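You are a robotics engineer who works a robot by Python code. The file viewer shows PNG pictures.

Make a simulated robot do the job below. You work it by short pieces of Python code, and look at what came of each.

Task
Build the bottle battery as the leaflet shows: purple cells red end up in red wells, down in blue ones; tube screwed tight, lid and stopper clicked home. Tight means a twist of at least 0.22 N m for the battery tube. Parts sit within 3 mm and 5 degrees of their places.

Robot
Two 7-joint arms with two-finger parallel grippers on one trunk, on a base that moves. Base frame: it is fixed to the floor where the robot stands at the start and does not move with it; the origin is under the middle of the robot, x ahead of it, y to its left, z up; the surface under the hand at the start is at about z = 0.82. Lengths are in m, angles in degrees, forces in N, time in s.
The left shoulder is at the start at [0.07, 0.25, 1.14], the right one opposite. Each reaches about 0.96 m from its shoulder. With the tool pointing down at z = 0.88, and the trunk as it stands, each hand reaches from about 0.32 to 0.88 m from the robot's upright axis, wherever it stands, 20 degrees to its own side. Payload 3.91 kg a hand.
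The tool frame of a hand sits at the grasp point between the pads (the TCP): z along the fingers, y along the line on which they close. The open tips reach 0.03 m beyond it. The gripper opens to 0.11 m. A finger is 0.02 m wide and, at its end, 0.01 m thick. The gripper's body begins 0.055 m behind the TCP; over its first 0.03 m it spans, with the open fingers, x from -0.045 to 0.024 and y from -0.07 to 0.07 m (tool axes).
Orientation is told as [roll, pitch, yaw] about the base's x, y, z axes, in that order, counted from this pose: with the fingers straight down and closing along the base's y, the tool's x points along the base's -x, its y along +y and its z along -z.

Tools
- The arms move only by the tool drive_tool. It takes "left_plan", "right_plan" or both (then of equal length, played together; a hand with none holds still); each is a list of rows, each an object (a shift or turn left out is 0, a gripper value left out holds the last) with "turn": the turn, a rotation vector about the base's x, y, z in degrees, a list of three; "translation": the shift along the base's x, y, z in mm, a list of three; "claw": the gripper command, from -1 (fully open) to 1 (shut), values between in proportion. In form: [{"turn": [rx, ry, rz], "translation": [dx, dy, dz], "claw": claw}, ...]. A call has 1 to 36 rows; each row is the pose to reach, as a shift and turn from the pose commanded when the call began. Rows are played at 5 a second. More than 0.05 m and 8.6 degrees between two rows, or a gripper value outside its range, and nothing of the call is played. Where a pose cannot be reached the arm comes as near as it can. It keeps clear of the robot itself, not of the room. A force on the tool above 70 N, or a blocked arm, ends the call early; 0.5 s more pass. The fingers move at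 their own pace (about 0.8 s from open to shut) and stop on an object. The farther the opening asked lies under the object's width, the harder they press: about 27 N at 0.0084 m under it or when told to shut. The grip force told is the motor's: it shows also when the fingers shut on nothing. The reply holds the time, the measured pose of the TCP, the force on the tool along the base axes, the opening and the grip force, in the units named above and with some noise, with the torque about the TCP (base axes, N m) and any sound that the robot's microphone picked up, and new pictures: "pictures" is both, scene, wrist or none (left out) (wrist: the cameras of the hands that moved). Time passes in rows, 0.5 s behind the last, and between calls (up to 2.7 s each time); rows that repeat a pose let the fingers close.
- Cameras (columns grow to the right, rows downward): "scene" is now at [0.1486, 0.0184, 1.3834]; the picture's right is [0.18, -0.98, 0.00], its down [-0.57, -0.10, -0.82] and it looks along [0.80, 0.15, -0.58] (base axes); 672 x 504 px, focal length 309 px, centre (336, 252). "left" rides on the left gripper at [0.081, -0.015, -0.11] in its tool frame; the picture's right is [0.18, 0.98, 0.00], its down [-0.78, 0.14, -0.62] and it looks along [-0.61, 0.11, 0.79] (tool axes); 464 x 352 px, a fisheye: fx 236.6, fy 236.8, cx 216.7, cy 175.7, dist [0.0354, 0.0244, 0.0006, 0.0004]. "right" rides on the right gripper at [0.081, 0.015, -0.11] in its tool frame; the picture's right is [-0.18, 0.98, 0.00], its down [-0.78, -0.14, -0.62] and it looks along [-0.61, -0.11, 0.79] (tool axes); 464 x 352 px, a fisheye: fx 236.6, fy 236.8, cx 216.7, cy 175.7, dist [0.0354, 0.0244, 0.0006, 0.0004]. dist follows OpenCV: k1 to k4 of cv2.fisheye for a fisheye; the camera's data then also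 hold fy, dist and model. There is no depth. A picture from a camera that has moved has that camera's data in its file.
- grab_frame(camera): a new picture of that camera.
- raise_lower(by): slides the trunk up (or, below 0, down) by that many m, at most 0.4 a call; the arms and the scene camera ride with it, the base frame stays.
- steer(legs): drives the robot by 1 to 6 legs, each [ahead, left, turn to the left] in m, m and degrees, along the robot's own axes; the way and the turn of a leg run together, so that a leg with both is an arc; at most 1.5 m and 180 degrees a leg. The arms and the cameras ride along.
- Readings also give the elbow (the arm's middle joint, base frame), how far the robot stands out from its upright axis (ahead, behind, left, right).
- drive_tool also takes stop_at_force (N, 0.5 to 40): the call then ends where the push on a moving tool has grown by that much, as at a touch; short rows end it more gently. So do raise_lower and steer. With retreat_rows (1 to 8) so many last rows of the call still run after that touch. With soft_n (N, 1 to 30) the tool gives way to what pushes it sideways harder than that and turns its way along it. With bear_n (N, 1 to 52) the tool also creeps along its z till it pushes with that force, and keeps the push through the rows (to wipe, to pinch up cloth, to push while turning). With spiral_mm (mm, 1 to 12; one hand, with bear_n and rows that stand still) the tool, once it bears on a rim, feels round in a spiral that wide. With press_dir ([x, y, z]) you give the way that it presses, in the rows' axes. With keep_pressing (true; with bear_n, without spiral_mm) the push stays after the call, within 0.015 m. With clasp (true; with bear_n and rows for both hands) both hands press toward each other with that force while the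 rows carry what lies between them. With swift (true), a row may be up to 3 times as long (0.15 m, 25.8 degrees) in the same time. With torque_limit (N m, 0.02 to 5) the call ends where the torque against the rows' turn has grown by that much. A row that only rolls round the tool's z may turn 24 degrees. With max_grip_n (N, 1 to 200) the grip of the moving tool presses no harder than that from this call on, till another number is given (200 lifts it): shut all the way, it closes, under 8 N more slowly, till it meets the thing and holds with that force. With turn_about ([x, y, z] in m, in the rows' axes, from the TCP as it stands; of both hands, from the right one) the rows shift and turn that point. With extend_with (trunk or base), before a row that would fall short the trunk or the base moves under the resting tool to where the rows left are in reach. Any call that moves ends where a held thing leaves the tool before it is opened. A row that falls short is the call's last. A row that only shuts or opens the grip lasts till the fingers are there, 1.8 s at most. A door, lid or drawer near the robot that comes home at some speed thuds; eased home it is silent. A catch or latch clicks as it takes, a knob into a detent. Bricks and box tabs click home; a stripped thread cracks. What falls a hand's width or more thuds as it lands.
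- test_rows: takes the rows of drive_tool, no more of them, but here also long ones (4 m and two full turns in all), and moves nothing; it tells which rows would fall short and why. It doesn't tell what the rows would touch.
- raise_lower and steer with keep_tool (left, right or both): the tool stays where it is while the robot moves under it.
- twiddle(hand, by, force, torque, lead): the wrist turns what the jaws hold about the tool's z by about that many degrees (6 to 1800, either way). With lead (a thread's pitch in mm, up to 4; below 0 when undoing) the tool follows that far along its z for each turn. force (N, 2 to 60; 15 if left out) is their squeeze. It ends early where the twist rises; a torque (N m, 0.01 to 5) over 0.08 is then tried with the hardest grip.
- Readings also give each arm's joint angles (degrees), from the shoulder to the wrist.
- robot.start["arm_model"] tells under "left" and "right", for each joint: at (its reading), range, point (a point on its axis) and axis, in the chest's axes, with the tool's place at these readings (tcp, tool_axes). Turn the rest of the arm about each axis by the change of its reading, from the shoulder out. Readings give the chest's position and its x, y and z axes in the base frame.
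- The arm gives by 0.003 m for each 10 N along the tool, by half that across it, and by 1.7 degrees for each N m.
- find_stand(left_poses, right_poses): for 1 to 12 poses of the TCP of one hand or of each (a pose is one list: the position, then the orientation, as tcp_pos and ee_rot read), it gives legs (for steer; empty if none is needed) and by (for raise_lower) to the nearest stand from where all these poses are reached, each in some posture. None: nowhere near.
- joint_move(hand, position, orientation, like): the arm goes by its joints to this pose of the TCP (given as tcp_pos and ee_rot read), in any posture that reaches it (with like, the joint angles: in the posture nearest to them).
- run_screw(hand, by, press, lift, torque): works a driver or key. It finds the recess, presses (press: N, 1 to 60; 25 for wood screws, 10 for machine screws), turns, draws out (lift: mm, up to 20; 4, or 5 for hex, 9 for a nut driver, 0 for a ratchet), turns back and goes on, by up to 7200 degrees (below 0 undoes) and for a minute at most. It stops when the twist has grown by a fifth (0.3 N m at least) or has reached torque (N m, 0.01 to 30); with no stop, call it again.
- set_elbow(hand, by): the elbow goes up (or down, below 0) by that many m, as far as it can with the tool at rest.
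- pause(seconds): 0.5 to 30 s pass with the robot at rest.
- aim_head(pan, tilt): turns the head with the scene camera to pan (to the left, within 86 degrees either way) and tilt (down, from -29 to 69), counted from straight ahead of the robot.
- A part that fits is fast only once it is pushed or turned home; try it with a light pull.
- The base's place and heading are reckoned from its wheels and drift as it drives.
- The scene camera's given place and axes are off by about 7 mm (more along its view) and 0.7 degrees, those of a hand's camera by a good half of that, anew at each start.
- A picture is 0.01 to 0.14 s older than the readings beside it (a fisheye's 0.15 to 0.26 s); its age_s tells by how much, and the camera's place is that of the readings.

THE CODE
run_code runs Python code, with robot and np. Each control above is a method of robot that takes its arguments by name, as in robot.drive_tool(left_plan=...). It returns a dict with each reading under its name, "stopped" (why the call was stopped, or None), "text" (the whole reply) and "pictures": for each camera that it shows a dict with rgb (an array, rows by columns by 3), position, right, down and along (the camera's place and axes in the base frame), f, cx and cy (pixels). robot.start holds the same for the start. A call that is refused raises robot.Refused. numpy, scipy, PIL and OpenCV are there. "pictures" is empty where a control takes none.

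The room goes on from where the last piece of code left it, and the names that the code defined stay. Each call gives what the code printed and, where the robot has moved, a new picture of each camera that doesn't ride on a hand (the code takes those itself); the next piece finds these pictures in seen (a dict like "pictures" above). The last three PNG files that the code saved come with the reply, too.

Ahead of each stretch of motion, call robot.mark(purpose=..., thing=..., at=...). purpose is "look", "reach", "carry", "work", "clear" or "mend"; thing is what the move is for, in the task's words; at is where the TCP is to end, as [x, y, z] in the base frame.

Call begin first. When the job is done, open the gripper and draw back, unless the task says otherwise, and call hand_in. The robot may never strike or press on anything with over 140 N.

Request:
begin()

```text
The code runs in /workdir/runs/start0.
time: 0.0
left_tcp_pos: [0.4384, 0.3111, 1.1425]
left_ee_rot: [0.0, 0.1, -0.1]
left_contact_force: [0.6, 0.8, 0.1]
left_moment: [-0.02, 0.0, 0.02]
left_opening: 0.1096
left_finger_force: 0.1
left_joint angles: [96.1, 62.6, -63.7, 120.7, 109.9, -115.2, 63.1]
left_elbow: [0.2692, 0.5962, 1.1707]
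right_tcp_pos: [0.5949, -0.0755, 1.1255]
right_ee_rot: [-0.1, 0.0, 0.1]
right_contact_force: [0.2, -0.2, -0.4]
right_moment: [-0.02, 0.01, -0.01]
right_opening: 0.1099
right_finger_force: 0.1
right_joint angles: [92.0, 21.7, -65.7, 89.2, -88.5, 115.0, -111.8]
right_elbow: [0.4484, -0.3811, 1.1602]
trunk travel left (down, up): [-0.575, 0.365]
robot x, y, heading: [-0.0033, 0.0045, 0.0]
stands out: [0.647, 0.29, 0.679, 0.462]
chest position: [0.0032, 0.0016, 1.1395]
chest axes: [[1.0, 0.0, -0.0039], [0.0, 1.0, -0.001], [0.0039, 0.001, 1.0]]
head pan, tilt: [10.4, 34.9]
at 0 s; pictures: scene
```

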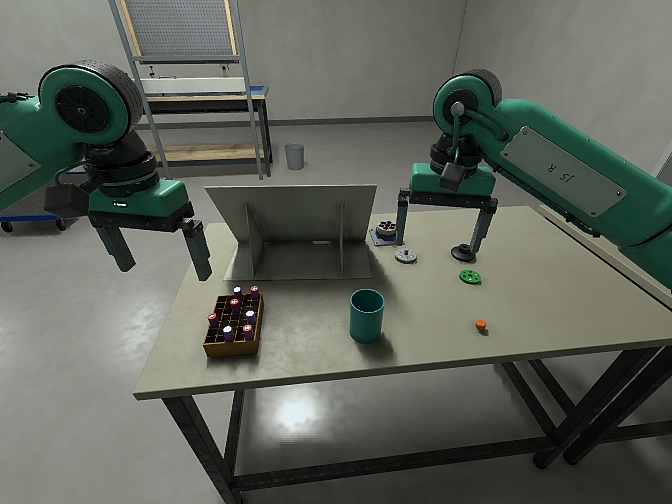

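```python
import numpy as np, cv2, json
from PIL import Image
print({k:(v if k not in('pictures','arm_model') else '...') for k,v in robot.start.items()})
print(json.dumps(robot.start['arm_model'],default=str))
def save(p,name,scale=1,crop=None):
    im=p['rgb'] if isinstance(p,dict) else p
    if crop is not None:
        im=im[crop[1]:crop[3],crop[0]:crop[2]]
    if scale!=1: im=cv2.resize(im,None,fx=scale,fy=scale,interpolation=cv2.INTER_CUBIC)
    Image.fromarray(im).save(name)
r=robot.grab_frame(camera='scene'); sc0=r['pictures']['scene']
print({k:v for k,v in sc0.items() if k!='rgb'})
l=robot.grab_frame(camera='left')['pictures']['left']
rr=robot.grab_frame(camera='right')['pictures']['right']
print({k:v for k,v in l.items() if k!='rgb'})
save(sc0,'s.png',3,(180,170,520,380))
save(l,'l.png',2);save(rr,'r.png',2)
```

```text
{'stopped': None, 'text': 'time: 0.0\nleft_tcp_pos: [0.4384, 0.3111, 1.1425]\nleft_ee_rot: [0.0, 0.1, -0.1]\nleft_contact_force: [0.6, 0.8, 0.1]\nleft_moment: [-0.02, 0.0, 0.02]\nleft_opening: 0.1096\nleft_finger_force: 0.1\nleft_joint angles: [96.1, 62.6, -63.7, 120.7, 109.9, -115.2, 63.1]\nleft_elbow: [0.2692, 0.5962, 1.1707]\nright_tcp_pos: [0.5949, -0.0755, 1.1255]\nright_ee_rot: [-0.1, 0.0, 0.1]\nright_contact_force: [0.2, -0.2, -0.4]\nright_moment: [-0.02, 0.01, -0.01]\nright_opening: 0.1099\nright_finger_force: 0.1\nright_joint angles: [92.0, 21.7, -65.7, 89.2, -88.5, 115.0, -111.8]\nright_elbow: [0.4484, -0.3811, 1.1602]\ntrunk travel left (down, up): [-0.575, 0.365]\nrobot x, y, heading: [-0.0033, 0.0045, 0.0]\nstands out: [0.647, 0.29, 0.679, 0.462]\nchest position: [0.0032, 0.0016, 1.1395]\nchest axes: [[1.0, 0.0, -0.0039], [0.0, 1.0, -0.001], [0.0039, 0.001, 1.0]]\nhead pan, tilt: [10.4, 34.9]', 'time': 0.0, 'left_tcp_pos': [0.4384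, 0.3111, 1.1425], 'left_ee_rot': [0.0, 0.1, -0.1], 'left_contact_force': [0.6, 0.8, 0.1], 'left_moment': [-0.02, 0.0, 0.02], 'left_opening': 0.1096, 'left_finger_force': 0.1, 'left_joint angles': [96.1, 62.6, -63.7, 120.7, 109.9, -115.2, 63.1], 'left_elbow': [0.2692, 0.5962, 1.1707], 'right_tcp_pos': [0.5949, -0.0755, 1.1255], 'right_ee_rot': [-0.1, 0.0, 0.1], 'right_contact_force': [0.2, -0.2, -0.4], 'right_moment': [-0.02, 0.01, -0.01], 'right_opening': 0.1099, 'right_finger_force': 0.1, 'right_joint angles': [92.0, 21.7, -65.7, 89.2, -88.5, 115.0, -111.8], 'right_elbow': [0.4484, -0.3811, 1.1602], 'trunk travel left (down, up)': [-0.575, 0.365], 'robot x, y, heading': [-0.0033, 0.0045, 0.0], 'stands out': [0.647, 0.29, 0.679, 0.462], 'chest position': [0.0032, 0.0016, 1.1395], 'chest axes': [[1.0, 0.0, -0.0039], [0.0, 1.0, -0.001], [0.0039, 0.001, 1.0]], 'head pan, tilt': [10.4, 34.9], 'pictures': '...', 'arm_model': '...'}
{"left": {"at": [96.08, 62.64, -63.67, 120.71, 109.9, -115.19, 63.15], "range": [[-66.0, 170.0], [-23.0, 147.0], [-147.0, 147.0], [2.0, 144.0], [-164.0, 164.0], [-115.0, 115.0], [-172.0, 172.0]], "point": [[0.0656, 0.1733, 0.0008], [0.0656, 0.2489, 0.0008], [0.1204, 0.3554, 0.007], [0.2632, 0.5958, 0.0319], [0.3266, 0.5112, 0.0888], [0.4285, 0.3079, 0.1964], [0.4288, 0.3079, 0.1414]], "axis": [[0.0, -1.0, -0.001], [-0.1098, -0.001, 0.994], [-0.4568, -0.8881, -0.0513], [0.4899, -0.203, -0.8478], [-0.405, 0.8081, -0.4276], [-0.8926, -0.4507, -0.0063], [-0.0067, -0.0009, 1.0]], "slides": [false, false, false, false, false, false, false], "tcp": [0.4297, 0.3081, 0.0064], "tool_axes": [[-1.0, 0.001, -0.0067], [0.001, 1.0, 0.0009], [0.0067, 0.0009, -1.0]]}, "right": {"at": [92.0, 21.72, -65.72, 89.24, -88.47, 114.98, -111.77], "range": [[-66.0, 170.0],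 [-23.0, 147.0], [-147.0, 147.0], [2.0, 144.0], [-164.0, 164.0], [-115.0, 115.0], [-172.0, 172.0]], "point": [[0.0656, -0.1755, 0.0004], [0.0656, -0.2511, 0.0003], [0.177, -0.2955, 0.0046], [0.4433, -0.3822, 0.0231], [0.5013, -0.2902, 0.0741], [0.5852, -0.0785, 0.1811], [0.5855, -0.0785, 0.1261]], "axis": [[0.0, -1.0, -0.001], [0.0389, 0.001, -0.9992], [0.9283, -0.3701, 0.0357], [-0.1875, -0.383, 0.9045], [0.3334, 0.8414, 0.4254], [-0.9286, 0.371, -0.0059], [0.0068, 0.001, -1.0]], "slides": [false, false, false, false, false, false, false], "tcp": [0.5865, -0.0784, -0.0089], "tool_axes": [[-1.0, 0.0001, -0.0068], [0.0001, 1.0, 0.001], [0.0068, 0.001, -1.0]]}}
{'position': array([0.1486, 0.0184, 1.3834]), 'right': array([ 1.802e-01, -9.836e-01,  3.000e-04]), 'down': array([-0.5665, -0.104 , -0.8175]), 'along': array([ 0.8041,  0.1472, -0.576 ]), 'f': 309.0, 'cx': 336.0, 'cy': 252.0, 'age_s': 0.025}
{'position': array([0.3576, 0.2967, 1.2523]), 'right': array([-0.1773,  0.9842, -0.0013]), 'down': array([0.7763, 0.1406, 0.6144]), 'along': array([ 0.6049,  0.1079, -0.789 ]), 'f': 236.6, 'cx': 216.7, 'cy': 175.7, 'fy': 236.8, 'dist': array([0.0354, 0.0244, 0.0006, 0.0004]), 'model': 'fisheye', 'age_s': 0.159}
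at 0 s; pictures: s.png, l.png, r.png
```

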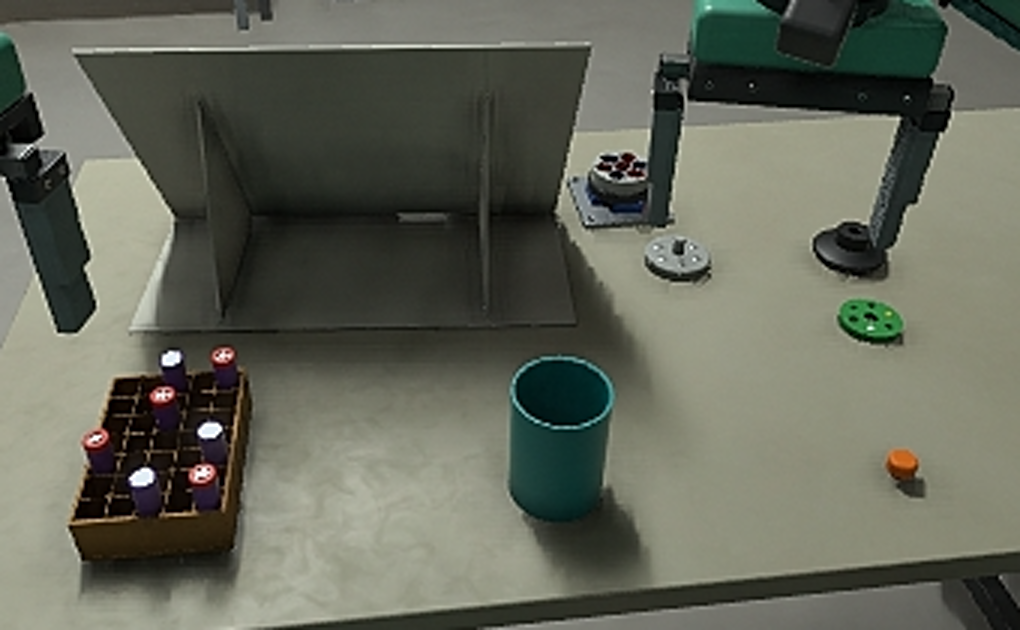

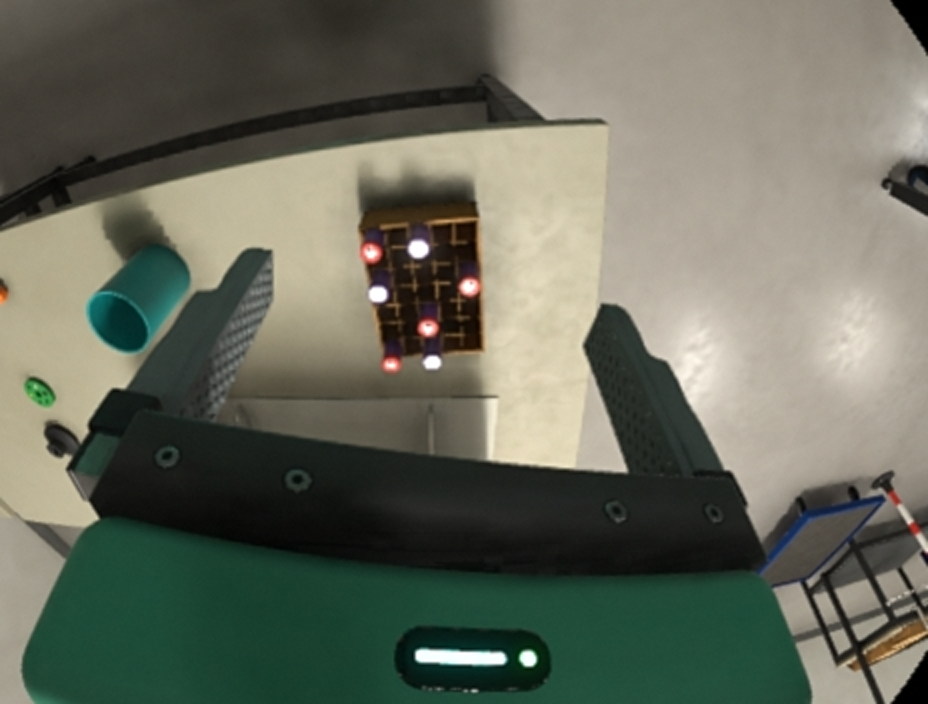

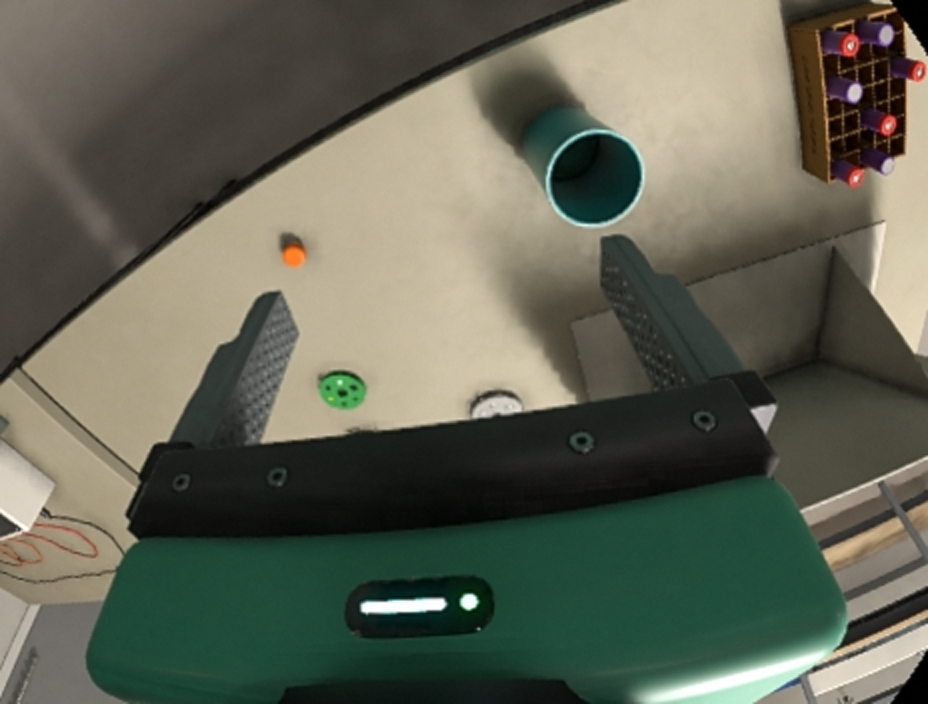

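```python
from scipy.spatial.transform import Rotation as Rot
def ray(p,u,v):
    if p.get('model')=='fisheye':
        x=(u-p['cx'])/p['f']; y=(v-p['cy'])/p['fy']
        rd=np.hypot(x,y); k=p['dist']; th=rd
        for _ in range(20):
            th=rd/(1+k[0]*th**2+k[1]*th**4+k[2]*th**6+k[3]*th**8)
        s=np.sin(th)/max(rd,1e-9)
        d=x*s*np.array(p['right'])+y*s*np.array(p['down'])+np.cos(th)*np.array(p['along'])
    else:
        d=(u-p['cx'])/p['f']*np.array(p['right'])+(v-p['cy'])/p['f']*np.array(p['down'])+np.array(p['along'])
    return d/np.linalg.norm(d)
def onz(p,u,v,z):
    d=ray(p,u,v); o=np.array(p['position']); return o+d*(z-o[2])/d[2]
def proj(p,X):
    X=np.atleast_2d(X)-np.array(p['position'])
    x=X@np.array(p['right']);y=X@np.array(p['down']);z=X@np.array(p['along'])
    if p.get('model')=='fisheye':
        r=np.hypot(x,y); th=np.arctan2(r,z); k=p['dist']
        td=th*(1+k[0]*th**2+k[1]*th**4+k[2]*th**6+k[3]*th**8)
        s=td/np.maximum(r,1e-12)
        return np.stack([p['cx']+p['f']*x*s,p['cy']+p['fy']*y*s],-1)
    return np.stack([p['cx']+p['f']*x/z,p['cy']+p['f']*y/z],-1)
def tri(obs):
    A=np.zeros((3,3));b=np.zeros(3)
    for p,u,v in obs:
        d=ray(p,u,v);M=np.eye(3)-np.outer(d,d);A+=M;b+=M@np.array(p['position'])
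    X=np.linalg.solve(A,b)
    return X,[np.round(proj(p,X)[0]-[u,v],1) for p,u,v in obs]
np.set_printoptions(precision=4,suppress=True,linewidth=150)
for n,(u,v) in dict(stand_nl=(224,280),stand_nr=(372,278),hinge_l=(238,242),hinge_r=(366,241),tab_nl=(134,394),tab_n=(672,343),tab_fl=(208,223),tab_fr=(530,206),
   crate_nl=(207,357),crate_nr=(257,353),cup=(366,331),orange=(481,328),green=(470,278),black=(463,255),grey=(406,257),board_nl=(375,246),board_fl=(369,229)).items():
    print(n,onz(sc0,u,v,0.82))
print(tri([(sc0,481,323.5),(rr,147,127.5)]))
print(tri([(sc0,470,275.5),(rr,171.5,195)]))
print(tri([(sc0,367.5,301),(rr,297.5,89),(l,59.5,160)]))
print(tri([(sc0,248,328),(rr,424.5,22),(l,185.5,126)]))
print(tri([(sc0,134,394),(l,303.5,62)]))
for z in (0.95,1.0,1.05): print(onz(sc0,205,187,z),onz(sc0,377,185,z))
save(sc0,'s.png',8,(360,205,500,295))
```

```text
stand_nl [0.7443 0.4467 0.82  ]
stand_nr [0.8279 0.0392 0.82  ]
hinge_l [0.933  0.4925 0.82  ]
hinge_r [1.0158 0.0755 0.82  ]
tab_nl [0.4007 0.4578 0.82  ]
tab_n [ 0.7236 -0.6392  0.82  ]
tab_fl [1.0315 0.6551 0.82  ]
tab_fr [ 1.3912 -0.5459  0.82  ]
crate_nl [0.5025 0.3631 0.82  ]
crate_nr [0.5313 0.262  0.82  ]
cup [0.6343 0.0364 0.82  ]
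orange [ 0.692  -0.2281  0.82  ]
green [ 0.878  -0.2334  0.82  ]
black [ 0.9907 -0.2306  0.82  ]
grey [ 0.9478 -0.0555  0.82  ]
board_nl [0.9914 0.0436 0.82  ]
board_fl [1.0952 0.073  0.82  ]
(array([ 0.6763, -0.2196,  0.8513]), [array([ 1.1, -0.1]), array([ 1.3, -0.4])])
(array([ 0.8383, -0.2195,  0.8596]), [array([ 0.7, -0.1]), array([ 0.8, -0.3])])
(array([0.6283, 0.0358, 0.9196]), [array([1.1, 0.8]), array([2.1, 1. ]), array([-0. , -0.3])])
(array([0.538 , 0.2739, 0.8885]), [array([-0.1,  0.5]), array([1.1, 1.9]), array([-0.6, -1.4])])
(array([0.4044, 0.4682, 0.8088]), [array([-1.2,  0.5]), array([-0.9,  0.5])])
[1.0567 0.6469 0.95  ] [1.1822 0.0611 0.95  ]
[0.952  0.5744 1.    ] [1.0629 0.0561 1.    ]
[0.8472 0.5019 1.05  ] [0.9437 0.0512 1.05  ]
at 0 s; pictures: s.png
```

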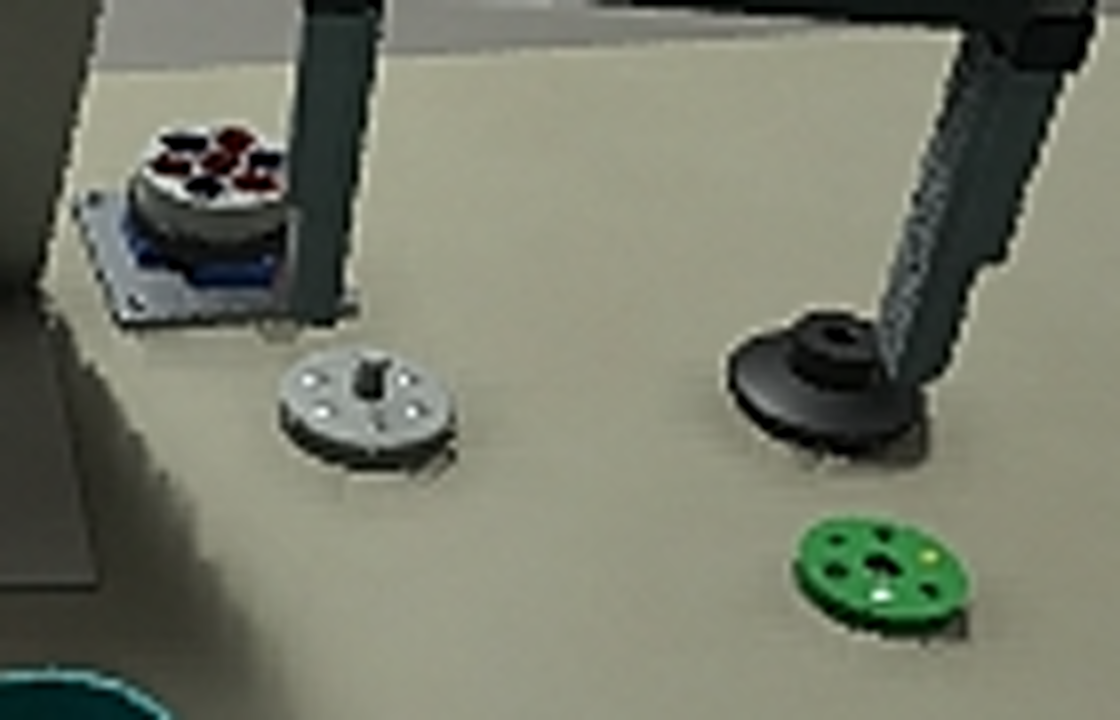

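```python
print(robot.find_stand(right_poses=[[1.04,0.0,0.92,0,0,0],[1.04,0.0,1.08,0,0,0],[0.55,0.32,0.9,0,0,0],[0.69,-0.228,0.85,0,0,0],[0.99,-0.23,0.85,0,0,0]])['text'])
for x in (1.04,1.1,1.15,1.2,1.25,1.3):
    print(x,robot.find_stand(right_poses=[[x,0.0,0.92,0,0,0],[0.63,0.03,0.92,0,0,0]])['text'])
for n,(u,v) in dict(a=(240,478),b=(535,440),c=(541,467),d=(572,462),e=(230,472)).items():
    print(n,[onz(sc0,u,v,z) for z in (0,0.1,0.2)])
save(sc0,'s.png',2,(100,330,672,504))
```

```text
legs: [[0.225, 0.0, 0.0], [0.0, 0.0, 60.0]]
by: 0.0
1.04 legs: [[0.225, 0.0, 0.0], [0.0, 0.0, 30.0]]
by: 0.0
1.1 legs: [[0.3, -0.225, 0.0], [0.0, 0.0, 60.0]]
by: 0.0
1.15 legs: [[0.3, -0.225, 0.0], [0.0, 0.0, 60.0]]
by: 0.0
1.2 legs: [[0.3, -0.225, 0.0], [0.0, 0.0, 60.0]]
by: 0.0
1.25 legs: [[0.375, -0.45, 0.0], [0.0, 0.0, 90.0]]
by: 0.0
1.3 legs: None
by: None
a [array([0.5419, 0.4623, 0.    ]), array([0.5135, 0.4302, 0.1   ]), array([0.4851, 0.3981, 0.2   ])]
b [array([ 0.8904, -0.69  , -0.    ]), array([ 0.8368, -0.6388,  0.1   ]), array([ 0.7832, -0.5876,  0.2   ])]
c [array([ 0.7885, -0.6798,  0.    ]), array([ 0.7423, -0.6294,  0.1   ]), array([ 0.696 , -0.5789,  0.2   ])]
d [array([ 0.8294, -0.8066,  0.    ]), array([ 0.7801, -0.747 ,  0.1   ]), array([ 0.7309, -0.6873,  0.2   ])]
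e [array([0.5535, 0.5088, 0.    ]), array([0.5242, 0.4734, 0.1   ]), array([0.4949, 0.4379, 0.2   ])]
at 0 s; pictures: scene, s.png
```

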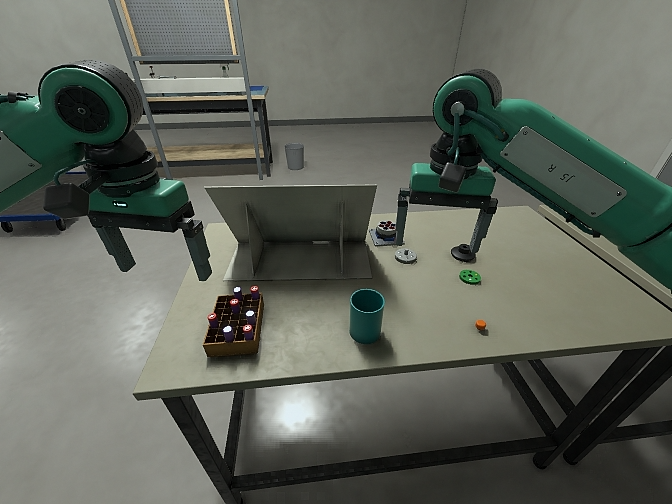

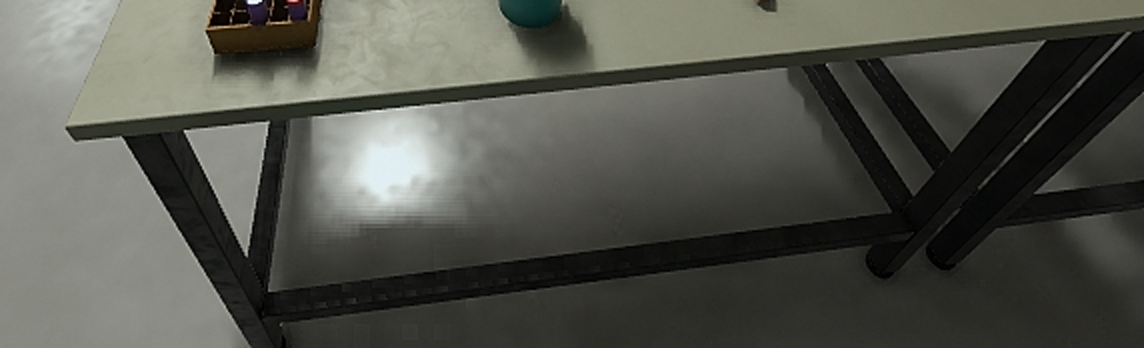

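```python
from scipy.optimize import least_squares
AM=robot.start['arm_model']
R0=np.diag([-1.,1,-1])
def rpy2R(rpy): return Rot.from_euler('xyz',rpy,degrees=True).as_matrix()@R0
def R2rpy(R): return Rot.from_matrix(R@R0.T).as_euler('xyz',degrees=True)
def fk(q,hand='right'):
    m=AM[hand]; R=np.eye(3); t=np.zeros(3); pts=[]
    for i in range(7):
        a=np.array(m['axis'][i]);a=a/np.linalg.norm(a); p=np.array(m['point'][i])
        pts.append(R@p+t)
        Ri=Rot.from_rotvec(a*np.radians(q[i]-m['at'][i])).as_matrix()
        t=t+R@(p-Ri@p); R=R@Ri
    return R@np.array(m['tcp'])+t, R@np.array(m['tool_axes']).T, np.array(pts)
def ik(P,R,base,q0,hand='right'):
    bx,by,h,zc=base; Rb=Rot.from_euler('z',h,degrees=True).as_matrix(); o=np.array([bx,by,zc])
    Pl=Rb.T@(np.array(P)-o); Rl=Rb.T@R; rg=np.array(AM[hand]['range'])
    mid=rg.mean(1); hw=(rg[:,1]-rg[:,0])/2
    def f(q):
        p,Rr,pts=fk(q,hand)
        return np.r_[(p-Pl)*1000,Rot.from_matrix(Rr@Rl.T).as_rotvec()*300,0.3*((q-mid)/hw)**3,0.002*(q[:3]-np.array(AM[hand]['at'][:3]))]
    s=least_squares(f,np.clip(q0,rg[:,0]+.1,rg[:,1]-.1),bounds=(rg[:,0],rg[:,1]))
    p,Rr,pts=fk(s.x,hand)
    return s.x,np.linalg.norm(s.fun[:6]),pts@Rb.T+o
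poses={'look':([1.05,0.27,1.13],[0,-15,-165]),'look2':([1.08,0.27,1.10],[0,-25,-165]),'fix':([1.04,0,0.90],[0,0,-165]),'fixh':([1.04,0,1.07],[0,0,-165]),'fix90':([1.04,0,0.90],[0,0,-90]),'crate':([0.55,0.33,0.89],[0,0,-120]),
 'tube':([0.634,0.036,0.91],[0,0,-150]),'stop':([0.69,-0.228,0.85],[0,0,-165]),'green':([0.878,-0.233,0.85],[0,0,-165]),'lid':([0.99,-0.23,0.86],[0,0,-165])}
for base in [(0.227,-0.079,45,1.24),(0.22,-0.04,45,1.24),(0.22,-0.04,38,1.24),(0.21,0,50,1.24)]:
    print(base)
    for k,(P,e) in poses.items():
        q,err,pts=ik(P,rpy2R(e),base,np.array([80,20,-65,80,-80,90,0.]))
        print('  ',k,np.round(q),round(err,1),pts[3])
print(rpy2R([0,-15,-165])[:,2])
```

```text
(0.227, -0.079, 45, 1.24)
   look [ 95.  11. -81.   6. -93. 106.  27.] 38.8 [0.7681 0.0313 1.2781]
   look2 [ 92.  13. -81.   6. -90. 108.  26.] 82.6 [0.7777 0.0205 1.2596]
   fix [ 72.  59. -86.  73. -95.  77.  44.] 0.0 [ 0.8362 -0.2976  1.1747]
   fixh [ 93.  62. -91.  77. -89.  92.  45.] 0.0 [ 0.8385 -0.3107  1.2497]
   fix90 [ 72.  59. -86.  73. -95.  77. -31.] 0.0 [ 0.8362 -0.2975  1.1747]
   crate [  78.    9. -100.   90. -102.   78.   68.] 0.0 [0.7579 0.0334 1.158 ]
   tube [  70.   55.  -96.  134. -114.   83.   97.] 0.0 [ 0.8378 -0.2686  1.1549]
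   stop [  38.  100.  -90.  138. -129.   52.   82.] 0.0 [ 0.7115 -0.5121  1.2769]
   green [  48.   95.  -84.  111. -101.   56.   49.] 0.0 [ 0.7283 -0.4989  1.2501]
   lid [ 54.  87. -81.  90. -92.  63.  34.] 0.0 [ 0.7583 -0.4658  1.2173]
(0.22, -0.04, 45, 1.24)
   look [ 95.  13. -84.   6. -91. 107.  24.] 24.1 [0.7715 0.0561 1.2782]
   look2 [ 92.  15. -85.   6. -87. 110.  23.] 68.9 [0.7801 0.0457 1.2594]
   fix [ 71.  64. -84.  74. -95.  77.  41.] 0.0 [ 0.8222 -0.2866  1.1777]
   fixh [ 92.  67. -90.  79. -90.  92.  42.] 0.0 [ 0.8231 -0.3     1.2461]
   fix90 [ 71.  64. -84.  74. -95.  77. -34.] 0.0 [ 0.8223 -0.2866  1.1777]
   crate [  78.   14. -101.   98. -103.   78.   71.] 0.0 [0.7718 0.044  1.1593]
   tube [  66.   62.  -93.  138. -116.   83.   93.] 0.0 [ 0.8201 -0.2796  1.1557]
   stop [  38.  105.  -93.  137. -128.   46.   77.] 0.0 [ 0.6831 -0.4855  1.3063]
   green [ 47.  98. -85. 109. -97.  53.  43.] 0.0 [ 0.7076 -0.4714  1.2667]
   lid [ 52.  89. -81.  88. -89.  61.  29.] 0.0 [ 0.7412 -0.4392  1.2278]
(0.22, -0.04, 38, 1.24)
   look [ 95.   5. -81.   6. -93. 105.  25.] 49.3 [0.7507 0.0343 1.278 ]
   look2 [ 92.   7. -81.   6. -90. 107.  24.] 93.9 [0.7594 0.0239 1.2599]
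   fix [ 74.  52. -87.  68. -95.  78.  39.] 0.0 [ 0.8118 -0.2805  1.1707]
   fixh [ 94.  55. -93.  72. -88.  91.  41.] 0.0 [ 0.8147 -0.294   1.255 ]
   fix90 [ 74.  52. -87.  68. -95.  78. -36.] 0.0 [ 0.8118 -0.2804  1.1707]
   crate [  78.    6. -101.   92. -102.   79.   66.] 0.0 [0.7477 0.0261 1.1564]
   tube [  71.   52.  -97.  133. -113.   83.   91.] 0.0 [ 0.8074 -0.2867  1.1557]
   stop [  40.   97.  -87.  135. -123.   55.   72.] 0.0 [ 0.6584 -0.5231  1.2618]
   green [  51.   88.  -82.  106. -100.   61.   43.] 0.0 [ 0.6923 -0.4963  1.2229]
   lid [ 58.  79. -81.  85. -94.  68.  29.] 0.0 [ 0.7308 -0.4531  1.1925]
(0.21, 0, 50, 1.24)
   look [ 96.  28. -94.  19. -80. 109.  27.] 0.0 [0.806  0.0567 1.2798]
   look2 [ 93.  23. -88.   6. -85. 112.  19.] 41.8 [0.7932 0.085  1.2586]
   fix [ 65.  75. -81.  78. -93.  74.  38.] 0.0 [ 0.8086 -0.2707  1.1921]
   fixh [ 86.  79. -83.  82. -91.  94.  39.] 0.0 [ 0.805  -0.2855  1.2366]
   fix90 [ 65.  75. -81.  78. -93.  74. -37.] 0.0 [ 0.8086 -0.2707  1.1921]
   crate [  77.   26. -101.  109. -106.   79.   76.] 0.0 [0.7953 0.0635 1.1579]
   tube [  55.   77.  -86.  144. -119.   79.   90.] 0.0 [ 0.799  -0.2866  1.1776]
   stop [  37.  114. -103.  134. -129.   34.   74.] 0.0 [ 0.67   -0.4214  1.3554]
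   green [ 42. 107. -90. 107. -90.  43.  35.] 0.0 [ 0.7002 -0.4109  1.312 ]
   lid [ 48.  98. -85.  86. -81.  54.  20.] 0.0 [ 0.7332 -0.3875  1.2656]
[-0.25   -0.067  -0.9659]
at 0 s; pictures: none, as the robot has not moved
```

```python
th=np.radians(42); V=np.array([[np.sin(th),-(1-np.cos(th))],[1-np.cos(th),np.sin(th)]])/th
a=np.linalg.solve(V,[0.218,-0.052]); print(a)
robot.mark(purpose='look',thing='leaflet',at=[0.71,0.30,1.245])
r=robot.raise_lower(by=0.12); print(r['stopped'])
r=robot.steer(legs=[[float(a[0]),float(a[1]),42.0]]); print(r['text'])
sc1=r['pictures']['scene']
rr1=robot.grab_frame(camera='right')['pictures']['right']
save(rr1,'r.png',2)
```

```text
[ 0.1891 -0.1296]
None
time: 4.8
left_tcp_pos: [0.3418, 0.4669, 1.2614]
left_ee_rot: [-0.1, 0.2, 40.8]
left_contact_force: [-0.4, 0.0, 0.8]
left_moment: [0.01, 0.02, 0.01]
left_opening: 0.1096
left_finger_force: 0.1
left_joint angles: [96.2, 62.7, -63.8, 120.7, 110.0, -115.1, 63.1]
left_elbow: [0.0243, 0.573, 1.2891]
right_tcp_pos: [0.7142, 0.2783, 1.2457]
right_ee_rot: [-0.1, 0.2, 40.8]
right_contact_force: [-0.4, -0.5, -0.2]
right_moment: [-0.01, 0.02, 0.0]
right_opening: 0.1099
right_finger_force: 0.2
right_joint angles: [92.0, 21.7, -65.6, 89.2, -88.5, 115.1, -111.8]
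right_elbow: [0.8041, -0.0477, 1.282]
trunk travel left (down, up): [-0.695, 0.245]
robot x, y, heading: [0.2138, -0.0563, 40.9]
stands out: [0.648, 0.29, 0.679, 0.462]
chest position: [0.2161, -0.0487, 1.2582]
chest axes: [[0.7559, 0.6547, -0.0043], [-0.6547, 0.7559, -0.001], [0.0026, 0.0035, 1.0]]
head pan, tilt: [10.4, 34.9]
at 5 s; pictures: scene, r.png
```

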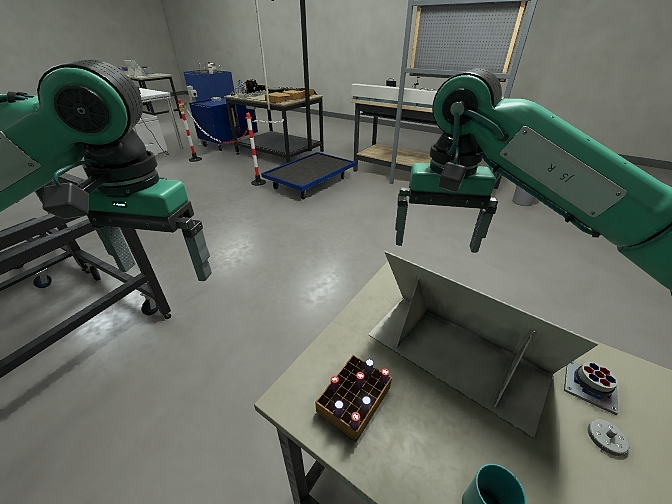

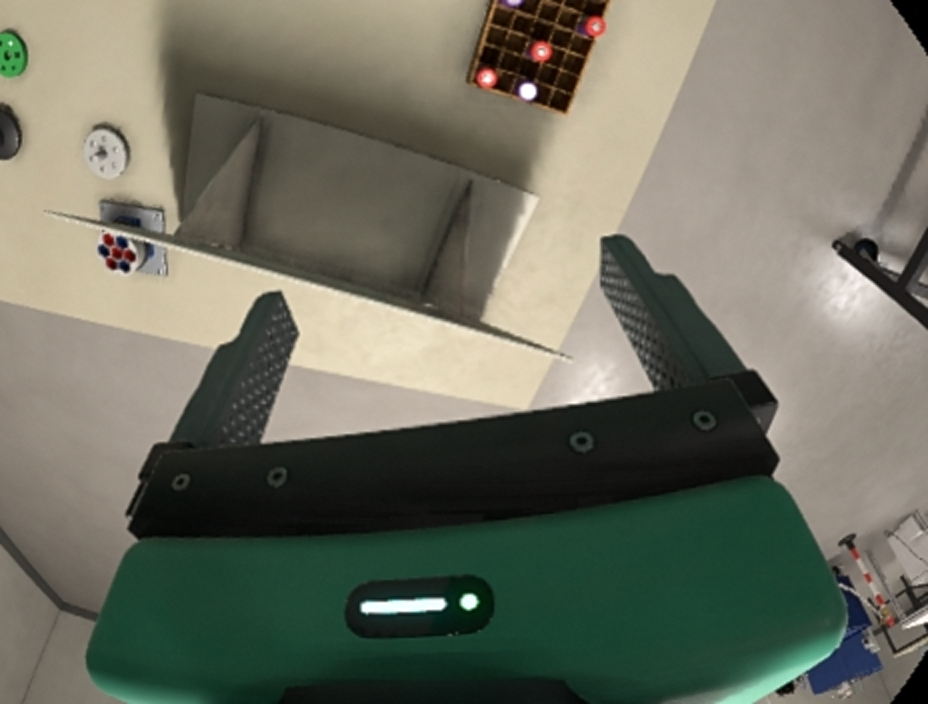

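```python
robot.mark(purpose='look',thing='battery parts on the table',at=[0.714,0.278,1.246])
r=robot.aim_head(pan=-32,tilt=46); sc2=r['pictures']['scene']
print({k:v for k,v in sc2.items() if k!='rgb'})
print('TL',tri([(sc0,205,187),(sc1,384.5,251.5),(rr1,286,179.5)]))
print('TR',tri([(sc0,377,185),(sc1,598,344),(rr1,22,106)]))
print('base nl',tri([(sc0,224,280),(sc1,369.5,334.5),(rr1,269.5,99)]))
print('base nr',tri([(sc0,372,278),(sc1,535,437),(rr1,98,47)]))
print('holder',tri([(sc0,387.5,225),(sc1,598,376),(rr1,59,126.5)]))
```

```text
{'position': array([ 0.3401, -0.0036,  1.4856]), 'right': array([ 0.1537, -0.9881,  0.0029]), 'down': array([-0.7133, -0.113 , -0.6917]), 'along': array([ 0.6838,  0.1042, -0.7222]), 'f': 309.0, 'cx': 336.0, 'cy': 252.0, 'age_s': 0.048}
TL (array([0.779 , 0.4497, 1.0814]), [array([2. , 0.6]), array([0.9, 0.9]), array([4.5, 2. ])])
TR (array([0.8528, 0.0449, 1.0901]), [array([ 1.1, -0.7]), array([-0.4, -0.7]), array([ 1.8, -0.9])])
base nl (array([0.7381, 0.4392, 0.8274]), [array([ 0.9, -0.3]), array([-0.2,  0.5]), array([0.9, 0.5])])
base nr (array([0.8167, 0.036 , 0.8322]), [array([ 1.1, -0.7]), array([-0.2,  0.1]), array([ 1.4, -0.1])])
holder (array([1.0264, 0.0086, 0.8815]), [array([0.6, 0.3]), array([-0. , -1.7]), array([ 0.6, -0.8])])
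at 6 s; pictures: scene
```

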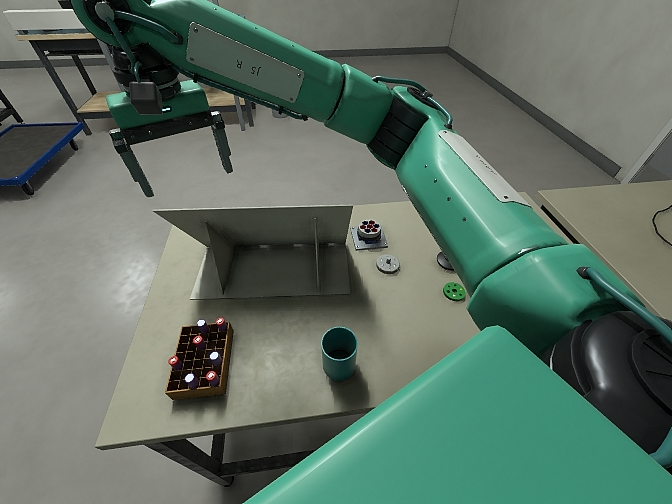

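```python
from scipy.interpolate import PchipInterpolator
S={}
def upd(r):
    S.update({k:v for k,v in r.items() if k not in('pictures',)}); return r
upd(r)
def cur(hand='right'): return np.array(S[hand+'_tcp_pos']),rpy2R(S[hand+'_ee_rot'])
def Rz(a): return Rot.from_euler('z',a,degrees=True).as_matrix()
def Rv(v): return Rot.from_rotvec(np.radians(np.array(v,float))).as_matrix()
# hand camera mount from the picture taken at rest
Pc,Rc=cur()
CAMP=Rc.T@(rr1['position']-Pc); CAMR=Rc.T@np.stack([rr1['right'],rr1['down'],rr1['along']],1)
print(CAMP,CAMR)
def camat(P,R,cp=None,cr=None):
    cp=CAMP if cp is None else cp; cr=CAMR if cr is None else cr
    c={k:v for k,v in rr1.items() if k!='rgb'}; M=R@cr
    c.update(position=P+R@cp,right=M[:,0],down=M[:,1],along=M[:,2]); return c
nL=np.array([0.982,0.188,0]); tL=np.array([-0.188,0.982,0])
TL=np.array([0.779,0.4497,1.085]);TR=np.array([0.853,0.045,1.088]);BL=TL+nL*0.149-[0,0,0.257];BR=TR+nL*0.149-[0,0,0.257]
base=(0.2161,-0.0487,40.9,1.2582)
for dn,z,tilt,dt in [(0.08,1.10,17,0),(0.09,1.08,20,-0.02),(0.10,1.06,22,-0.03),(0.08,1.06,25,-0.03),(0.11,1.05,15,-0.03),(0.12,1.08,15,-0.03)]:
    C=(TL+TR+BL+BR)/4
    P=C+nL*dn+tL*dt;P[2]=z
    R=Rv(tL*tilt)@Rz(-159)@R0
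    q,err,pts=ik(P,R,base,np.array([80,20,-65,80,-80,90,0.]))
    print(P,R2rpy(R),np.round(q),round(err,1),pts[3]); print(np.round(proj(camat(P,R),[TL,TR,BL,BR,C])).tolist(), 'tipclear',((P+R[:,2]*0.03-C)@(nL*0.866+[0,0,0.5])))
```

```text
[ 0.0812  0.0149 -0.1096] [[-0.1749 -0.7762 -0.6058]
 [ 0.9846 -0.1383 -0.107 ]
 [-0.0007 -0.6151  0.7884]]
[0.9677 0.2764 1.1   ] [  -3.0871  -16.7226 -158.5462] [ 92.  12. -93.  21. -76. 104.  31.] 0.0 [0.77   0.0157 1.2728]
[[62.0, 231.0], [370.0, 234.0], [84.0, 32.0], [348.0, 35.0], [216.0, 116.0]] tipclear 0.11831887941121308
[0.9813 0.2586 1.08  ] [  -3.6736  -19.6699 -158.3629] [ 89.   7. -82.   6. -88. 108.  21.] 0.8 [0.7493 0.0462 1.2585]
[[52.0, 240.0], [356.0, 246.0], [67.0, 38.0], [343.0, 37.0], [199.0, 127.0]] tipclear 0.11593564367397917
[0.993  0.2507 1.06  ] [  -4.0766  -21.6337 -158.2208] [ 88.   8. -83.   6. -87. 107.  20.] 9.9 [0.7541 0.0396 1.2476]
[[48.0, 251.0], [348.0, 258.0], [57.0, 46.0], [341.0, 43.0], [190.0, 141.0]] tipclear 0.11393400448006624
[0.9734 0.2469 1.06  ] [  -4.7024  -24.5775 -157.9751] [ 87.   7. -83.   6. -85. 110.  20.] 1.6 [0.7526 0.0414 1.2449]
[[42.0, 242.0], [354.0, 249.0], [48.0, 27.0], [349.0, 23.0], [189.0, 124.0]] tipclear 0.09568582874206591
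[1.0028 0.2526 1.05  ] [  -2.7062  -14.7568 -158.6495] [ 87.   7. -81.   6. -91. 102.  19.] 0.7 [0.7526 0.0415 1.2455]
[[46.0, 274.0], [350.0, 283.0], [62.0, 72.0], [337.0, 70.0], [191.0, 168.0]] tipclear 0.12001740557199256
[1.0126 0.2545 1.08  ] [  -2.7062  -14.7568 -158.6495] [ 90.   8. -81.   6. -92. 103.  19.] 8.0 [0.7539 0.0401 1.2614]
[[55.0, 256.0], [342.0, 264.0], [73.0, 68.0], [328.0, 66.0], [193.0, 155.0]] tipclear 0.14367453045199252
at 6 s; pictures: none, as the robot has not moved
```

```python
from scipy.interpolate import CubicSpline
YAW={'right':40.8}
def decomp(R,yaw_near):
    z=R[:,2]; ax=np.cross([0,0,-1.],z); s=np.linalg.norm(ax); ang=np.degrees(np.arctan2(s,-z[2]))
    tv=ax/s*ang if s>1e-9 else np.zeros(3)
    M=Rv(tv).T@R@R0.T; y=np.degrees(np.arctan2(M[1,0],M[0,0]))
    y+=360*np.round((yaw_near-y)/360); return y,tv
def comp(yaw,tv=(0,0,0)): return Rv(tv)@Rz(yaw)@R0
def claw_of(w): return float(np.clip(1-2*w/0.11,-1,1))
def plan(wps,hand='right',vmax=0.042,wmax=8.0,ease=True,claw=None,hold=0):
    """wps: list of (P,yaw,tilt); claw: list of (fraction, value)"""
    P0,Rc=cur(hand); y0,t0=decomp(Rc,YAW[hand])
    W=[np.r_[P0,y0,t0]]
    for w in wps:
        W.append(np.r_[w[0],W[-1][3] if (len(w)<2 or w[1] is None) else w[1],w[2] if len(w)>2 else np.zeros(3)])
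    W=np.array(W); d=np.diff(W,axis=0)
    c=np.maximum(np.maximum(np.linalg.norm(d[:,:3],axis=1)/vmax,np.hypot(d[:,3],np.linalg.norm(d[:,4:],axis=1))/wmax),1e-3)
    s=np.r_[0,np.cumsum(c)]; f=PchipInterpolator(s,W)
    u=np.linspace(0,s[-1],2000); F=f(u); dd=np.diff(F,axis=0)
    cc=np.r_[0,np.cumsum(np.maximum(np.linalg.norm(dd[:,:3],axis=1)/vmax,np.hypot(dd[:,3],np.linalg.norm(dd[:,4:],axis=1))/wmax)+1e-9)]
    L=cc[-1]
    n=max(1,int(np.ceil(L)))
    while True:
        w=np.ones(n)
        if ease and n>=2:
            for i,e in enumerate((0.45,0.8)):
                if i<n: w[i]=min(w[i],e)
            for i,e in enumerate((0.3,0.65)):
                if i<n: w[-1-i]=min(w[-1-i],e)
        if w.sum()>=L: break
        n+=1
    k=np.cumsum(w)/w.sum()*L
    G=f(np.interp(k,cc,u)); G[-1]=W[-1]
    rows=[]
    for i,g in enumerate(G):
        row={'translation':[float(x) for x in (g[:3]-P0)*1000],'turn':[float(x) for x in np.degrees(Rot.from_matrix(comp(g[3],g[4:])@Rc.T).as_rotvec())]}
        if claw is not None:
            for fr,v in claw:
                if (i+1)/n>=fr-1e-9: row['claw']=float(v)
        rows.append(row)
    rows+= [dict(rows[-1]) for _ in range(hold)]
    return rows,G
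def brief(r,hand='right'):
    print('t',r['time'],'pos',r[hand+'_tcp_pos'],'rot',r[hand+'_ee_rot'],'F',r[hand+'_contact_force'],'M',r[hand+'_moment'],'open',r[hand+'_opening'],'grip',r[hand+'_finger_force'],'q',r[hand+'_joint angles'],'elbow',r[hand+'_elbow'],'| stopped:',r['stopped'])
    ex=[l for l in r['text'].split('\n') if not l.startswith(('time','left_','right_','trunk','robot x','stands','chest','head'))]
    if ex: print('   ',ex)
def go(wps,hand='right',vmax=0.042,wmax=8.0,ease=True,claw=None,hold=0,test=False,**kw):
    rows,G=plan(wps,hand,vmax,wmax,ease,claw,hold)
    if test:
        print(len(rows),robot.test_rows(**{hand+'_plan':rows})['text']); return G
    r=upd(robot.drive_tool(**{hand+'_plan':rows},**kw))
    YAW[hand]=decomp(cur(hand)[1],G[-1][3] if r['stopped'] is None else (G[-1][3]+YAW[hand])/2)[0]
    brief(r,hand); return r
PICS={}
def snap(name,hand='right'):
    r=robot.grab_frame(camera=hand); p=r['pictures'][hand]
    if hand+'_tcp_pos' in r: upd(r)
    if hand!='scene': p['P'],p['R']=cur(hand)
    PICS[name]=p; return p
rr1['P'],rr1['R']=cur(); PICS['rr1']=rr1
Pl=np.array([0.96,0.275,1.105])
wps=[([0.87,0.277,1.205],-75,tL*6),(Pl,-159,tL*22)]
G=go(wps,test=True); print(G[:,:4])
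print(np.round(proj(camat(Pl,comp(-159,tL*22)),[TL,TR,BL,BR,C])).tolist())
```

```text
27 right hand would fall short: row 24, 25, 26, 27 (row 24: joint 7 at its end (1 is at the shoulder); short by 0.006 m and 151.0 degrees; another posture of the arm reaches the last pose; with extend_with the robot looks for a place from which the rows are in reach)
[[   0.7202    0.2784    1.2467   37.2002]
 [   0.7296    0.2783    1.2464   30.8005]
 [   0.7412    0.2783    1.2454   22.8017]
 [   0.7527    0.2782    1.244    14.8043]
 [   0.764     0.2781    1.2422    6.8088]
 [   0.7752    0.278     1.2399   -1.1846]
 [   0.7861    0.278     1.2372   -9.1757]
 [   0.7969    0.2779    1.2342  -17.1641]
 [   0.8076    0.2778    1.2308  -25.15  ]
 [   0.818     0.2776    1.2272  -33.1333]
 [   0.8283    0.2775    1.2234  -41.1141]
 [   0.8384    0.2774    1.2193  -49.0925]
 [   0.8483    0.2773    1.215   -57.0688]
 [   0.8581    0.2772    1.2106  -65.0432]
 [   0.8676    0.277     1.2061  -73.016 ]
 [   0.877     0.2769    1.2012  -80.9822]
 [   0.8862    0.2768    1.1951  -88.9269]
 [   0.8952    0.2766    1.1879  -96.8467]
 [   0.904     0.2764    1.1798 -104.7406]
 [   0.9127    0.2762    1.1707 -112.6084]
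 [   0.9211    0.276     1.1609 -120.4514]
 [   0.9293    0.2758    1.1505 -128.2715]
 [   0.9374    0.2756    1.1395 -136.0717]
 [   0.9452    0.2754    1.1281 -143.8552]
 [   0.9529    0.2752    1.1164 -151.6259]
 [   0.9578    0.2751    1.1086 -156.6719]
 [   0.96      0.275     1.105  -159.    ]]
[[61.0, 215.0], [370.0, 219.0], [79.0, 13.0], [354.0, 16.0], [216.0, 97.0]]
at 6 s; pictures: scene
```

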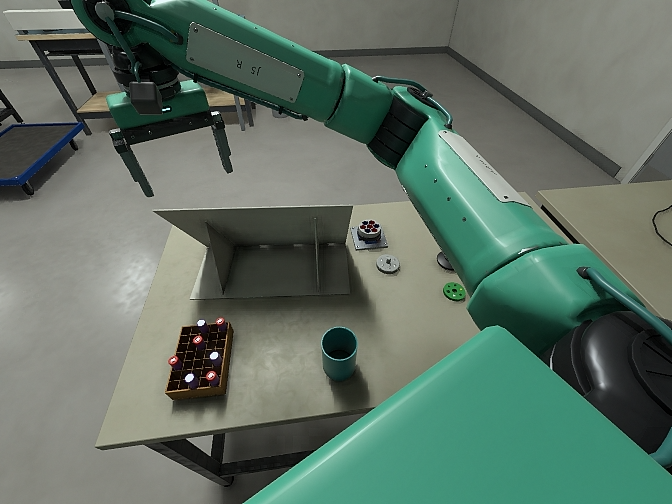

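```python
_plan0=plan
def plan(*a,**k):
    rows,G=_plan0(*a,**k); prev=np.zeros(3)
    for row in rows:
        v=np.array(row['turn']); n=np.linalg.norm(v)
        if n>1e-6:
            alt=v/n*(n-360)
            if np.linalg.norm(alt-prev)<np.linalg.norm(v-prev): v=alt
        row['turn']=[float(x) for x in v]; prev=v
    return rows,G
G=go(wps,test=True)
rows,_=plan(wps); print([np.round(x['turn']) for x in rows[-6:]])
```

```text
27 every row is in reach
[array([ -22.,   -2., -168.]), array([ -25.,   -4., -175.]), array([ -29.,   -7., -182.]), array([ -32.,  -10., -189.]), array([ -35.,  -13., -194.]), array([ -36.,  -14., -196.])]
at 6 s; pictures: scene
```

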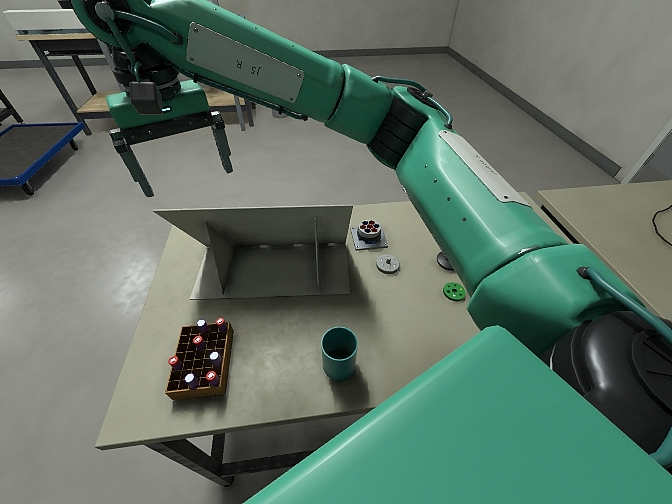

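```python
robot.mark(purpose='look',thing='leaflet',at=Pl.tolist())
r=go(wps)
p=snap('leaf1')
def rect(p,scale=3.2,margin=0.03,TLx=None):
    up=(TL-BL)/np.linalg.norm(TL-BL); rt=(TL-TR)/np.linalg.norm(TL-TR)
    w=int((0.42+2*margin)*1000*scale);h=int((0.3+2*margin)*1000*scale)
    a,b=np.meshgrid(np.arange(w)/scale/1000-margin,np.arange(h)/scale/1000-margin)
    X=TR+a[...,None]*rt-b[...,None]*up
    uv=proj(p,X.reshape(-1,3)).reshape(h,w,2).astype(np.float32)
    return cv2.remap(p['rgb'],uv[...,0],uv[...,1],cv2.INTER_CUBIC)
save(p,'r.png',2); save(rect(p),'leaf.png')
```

```text
t 12.2 pos [0.9597, 0.2752, 1.1044] rot [-3.9, -21.6, -158.1] F [-0.2, 0.0, 0.7] M [-0.01, 0.01, 0.0] open 0.1099 grip 0.1 q [92.6, 10.7, -96.5, 18.4, -69.8, 107.6, 29.6] elbow [0.765, 0.0202, 1.2771] | stopped: None
    ["right joints allow a turn about the tool's z of: [150.0, -200.0]"]
at 12 s; pictures: scene, r.png, leaf.png
```

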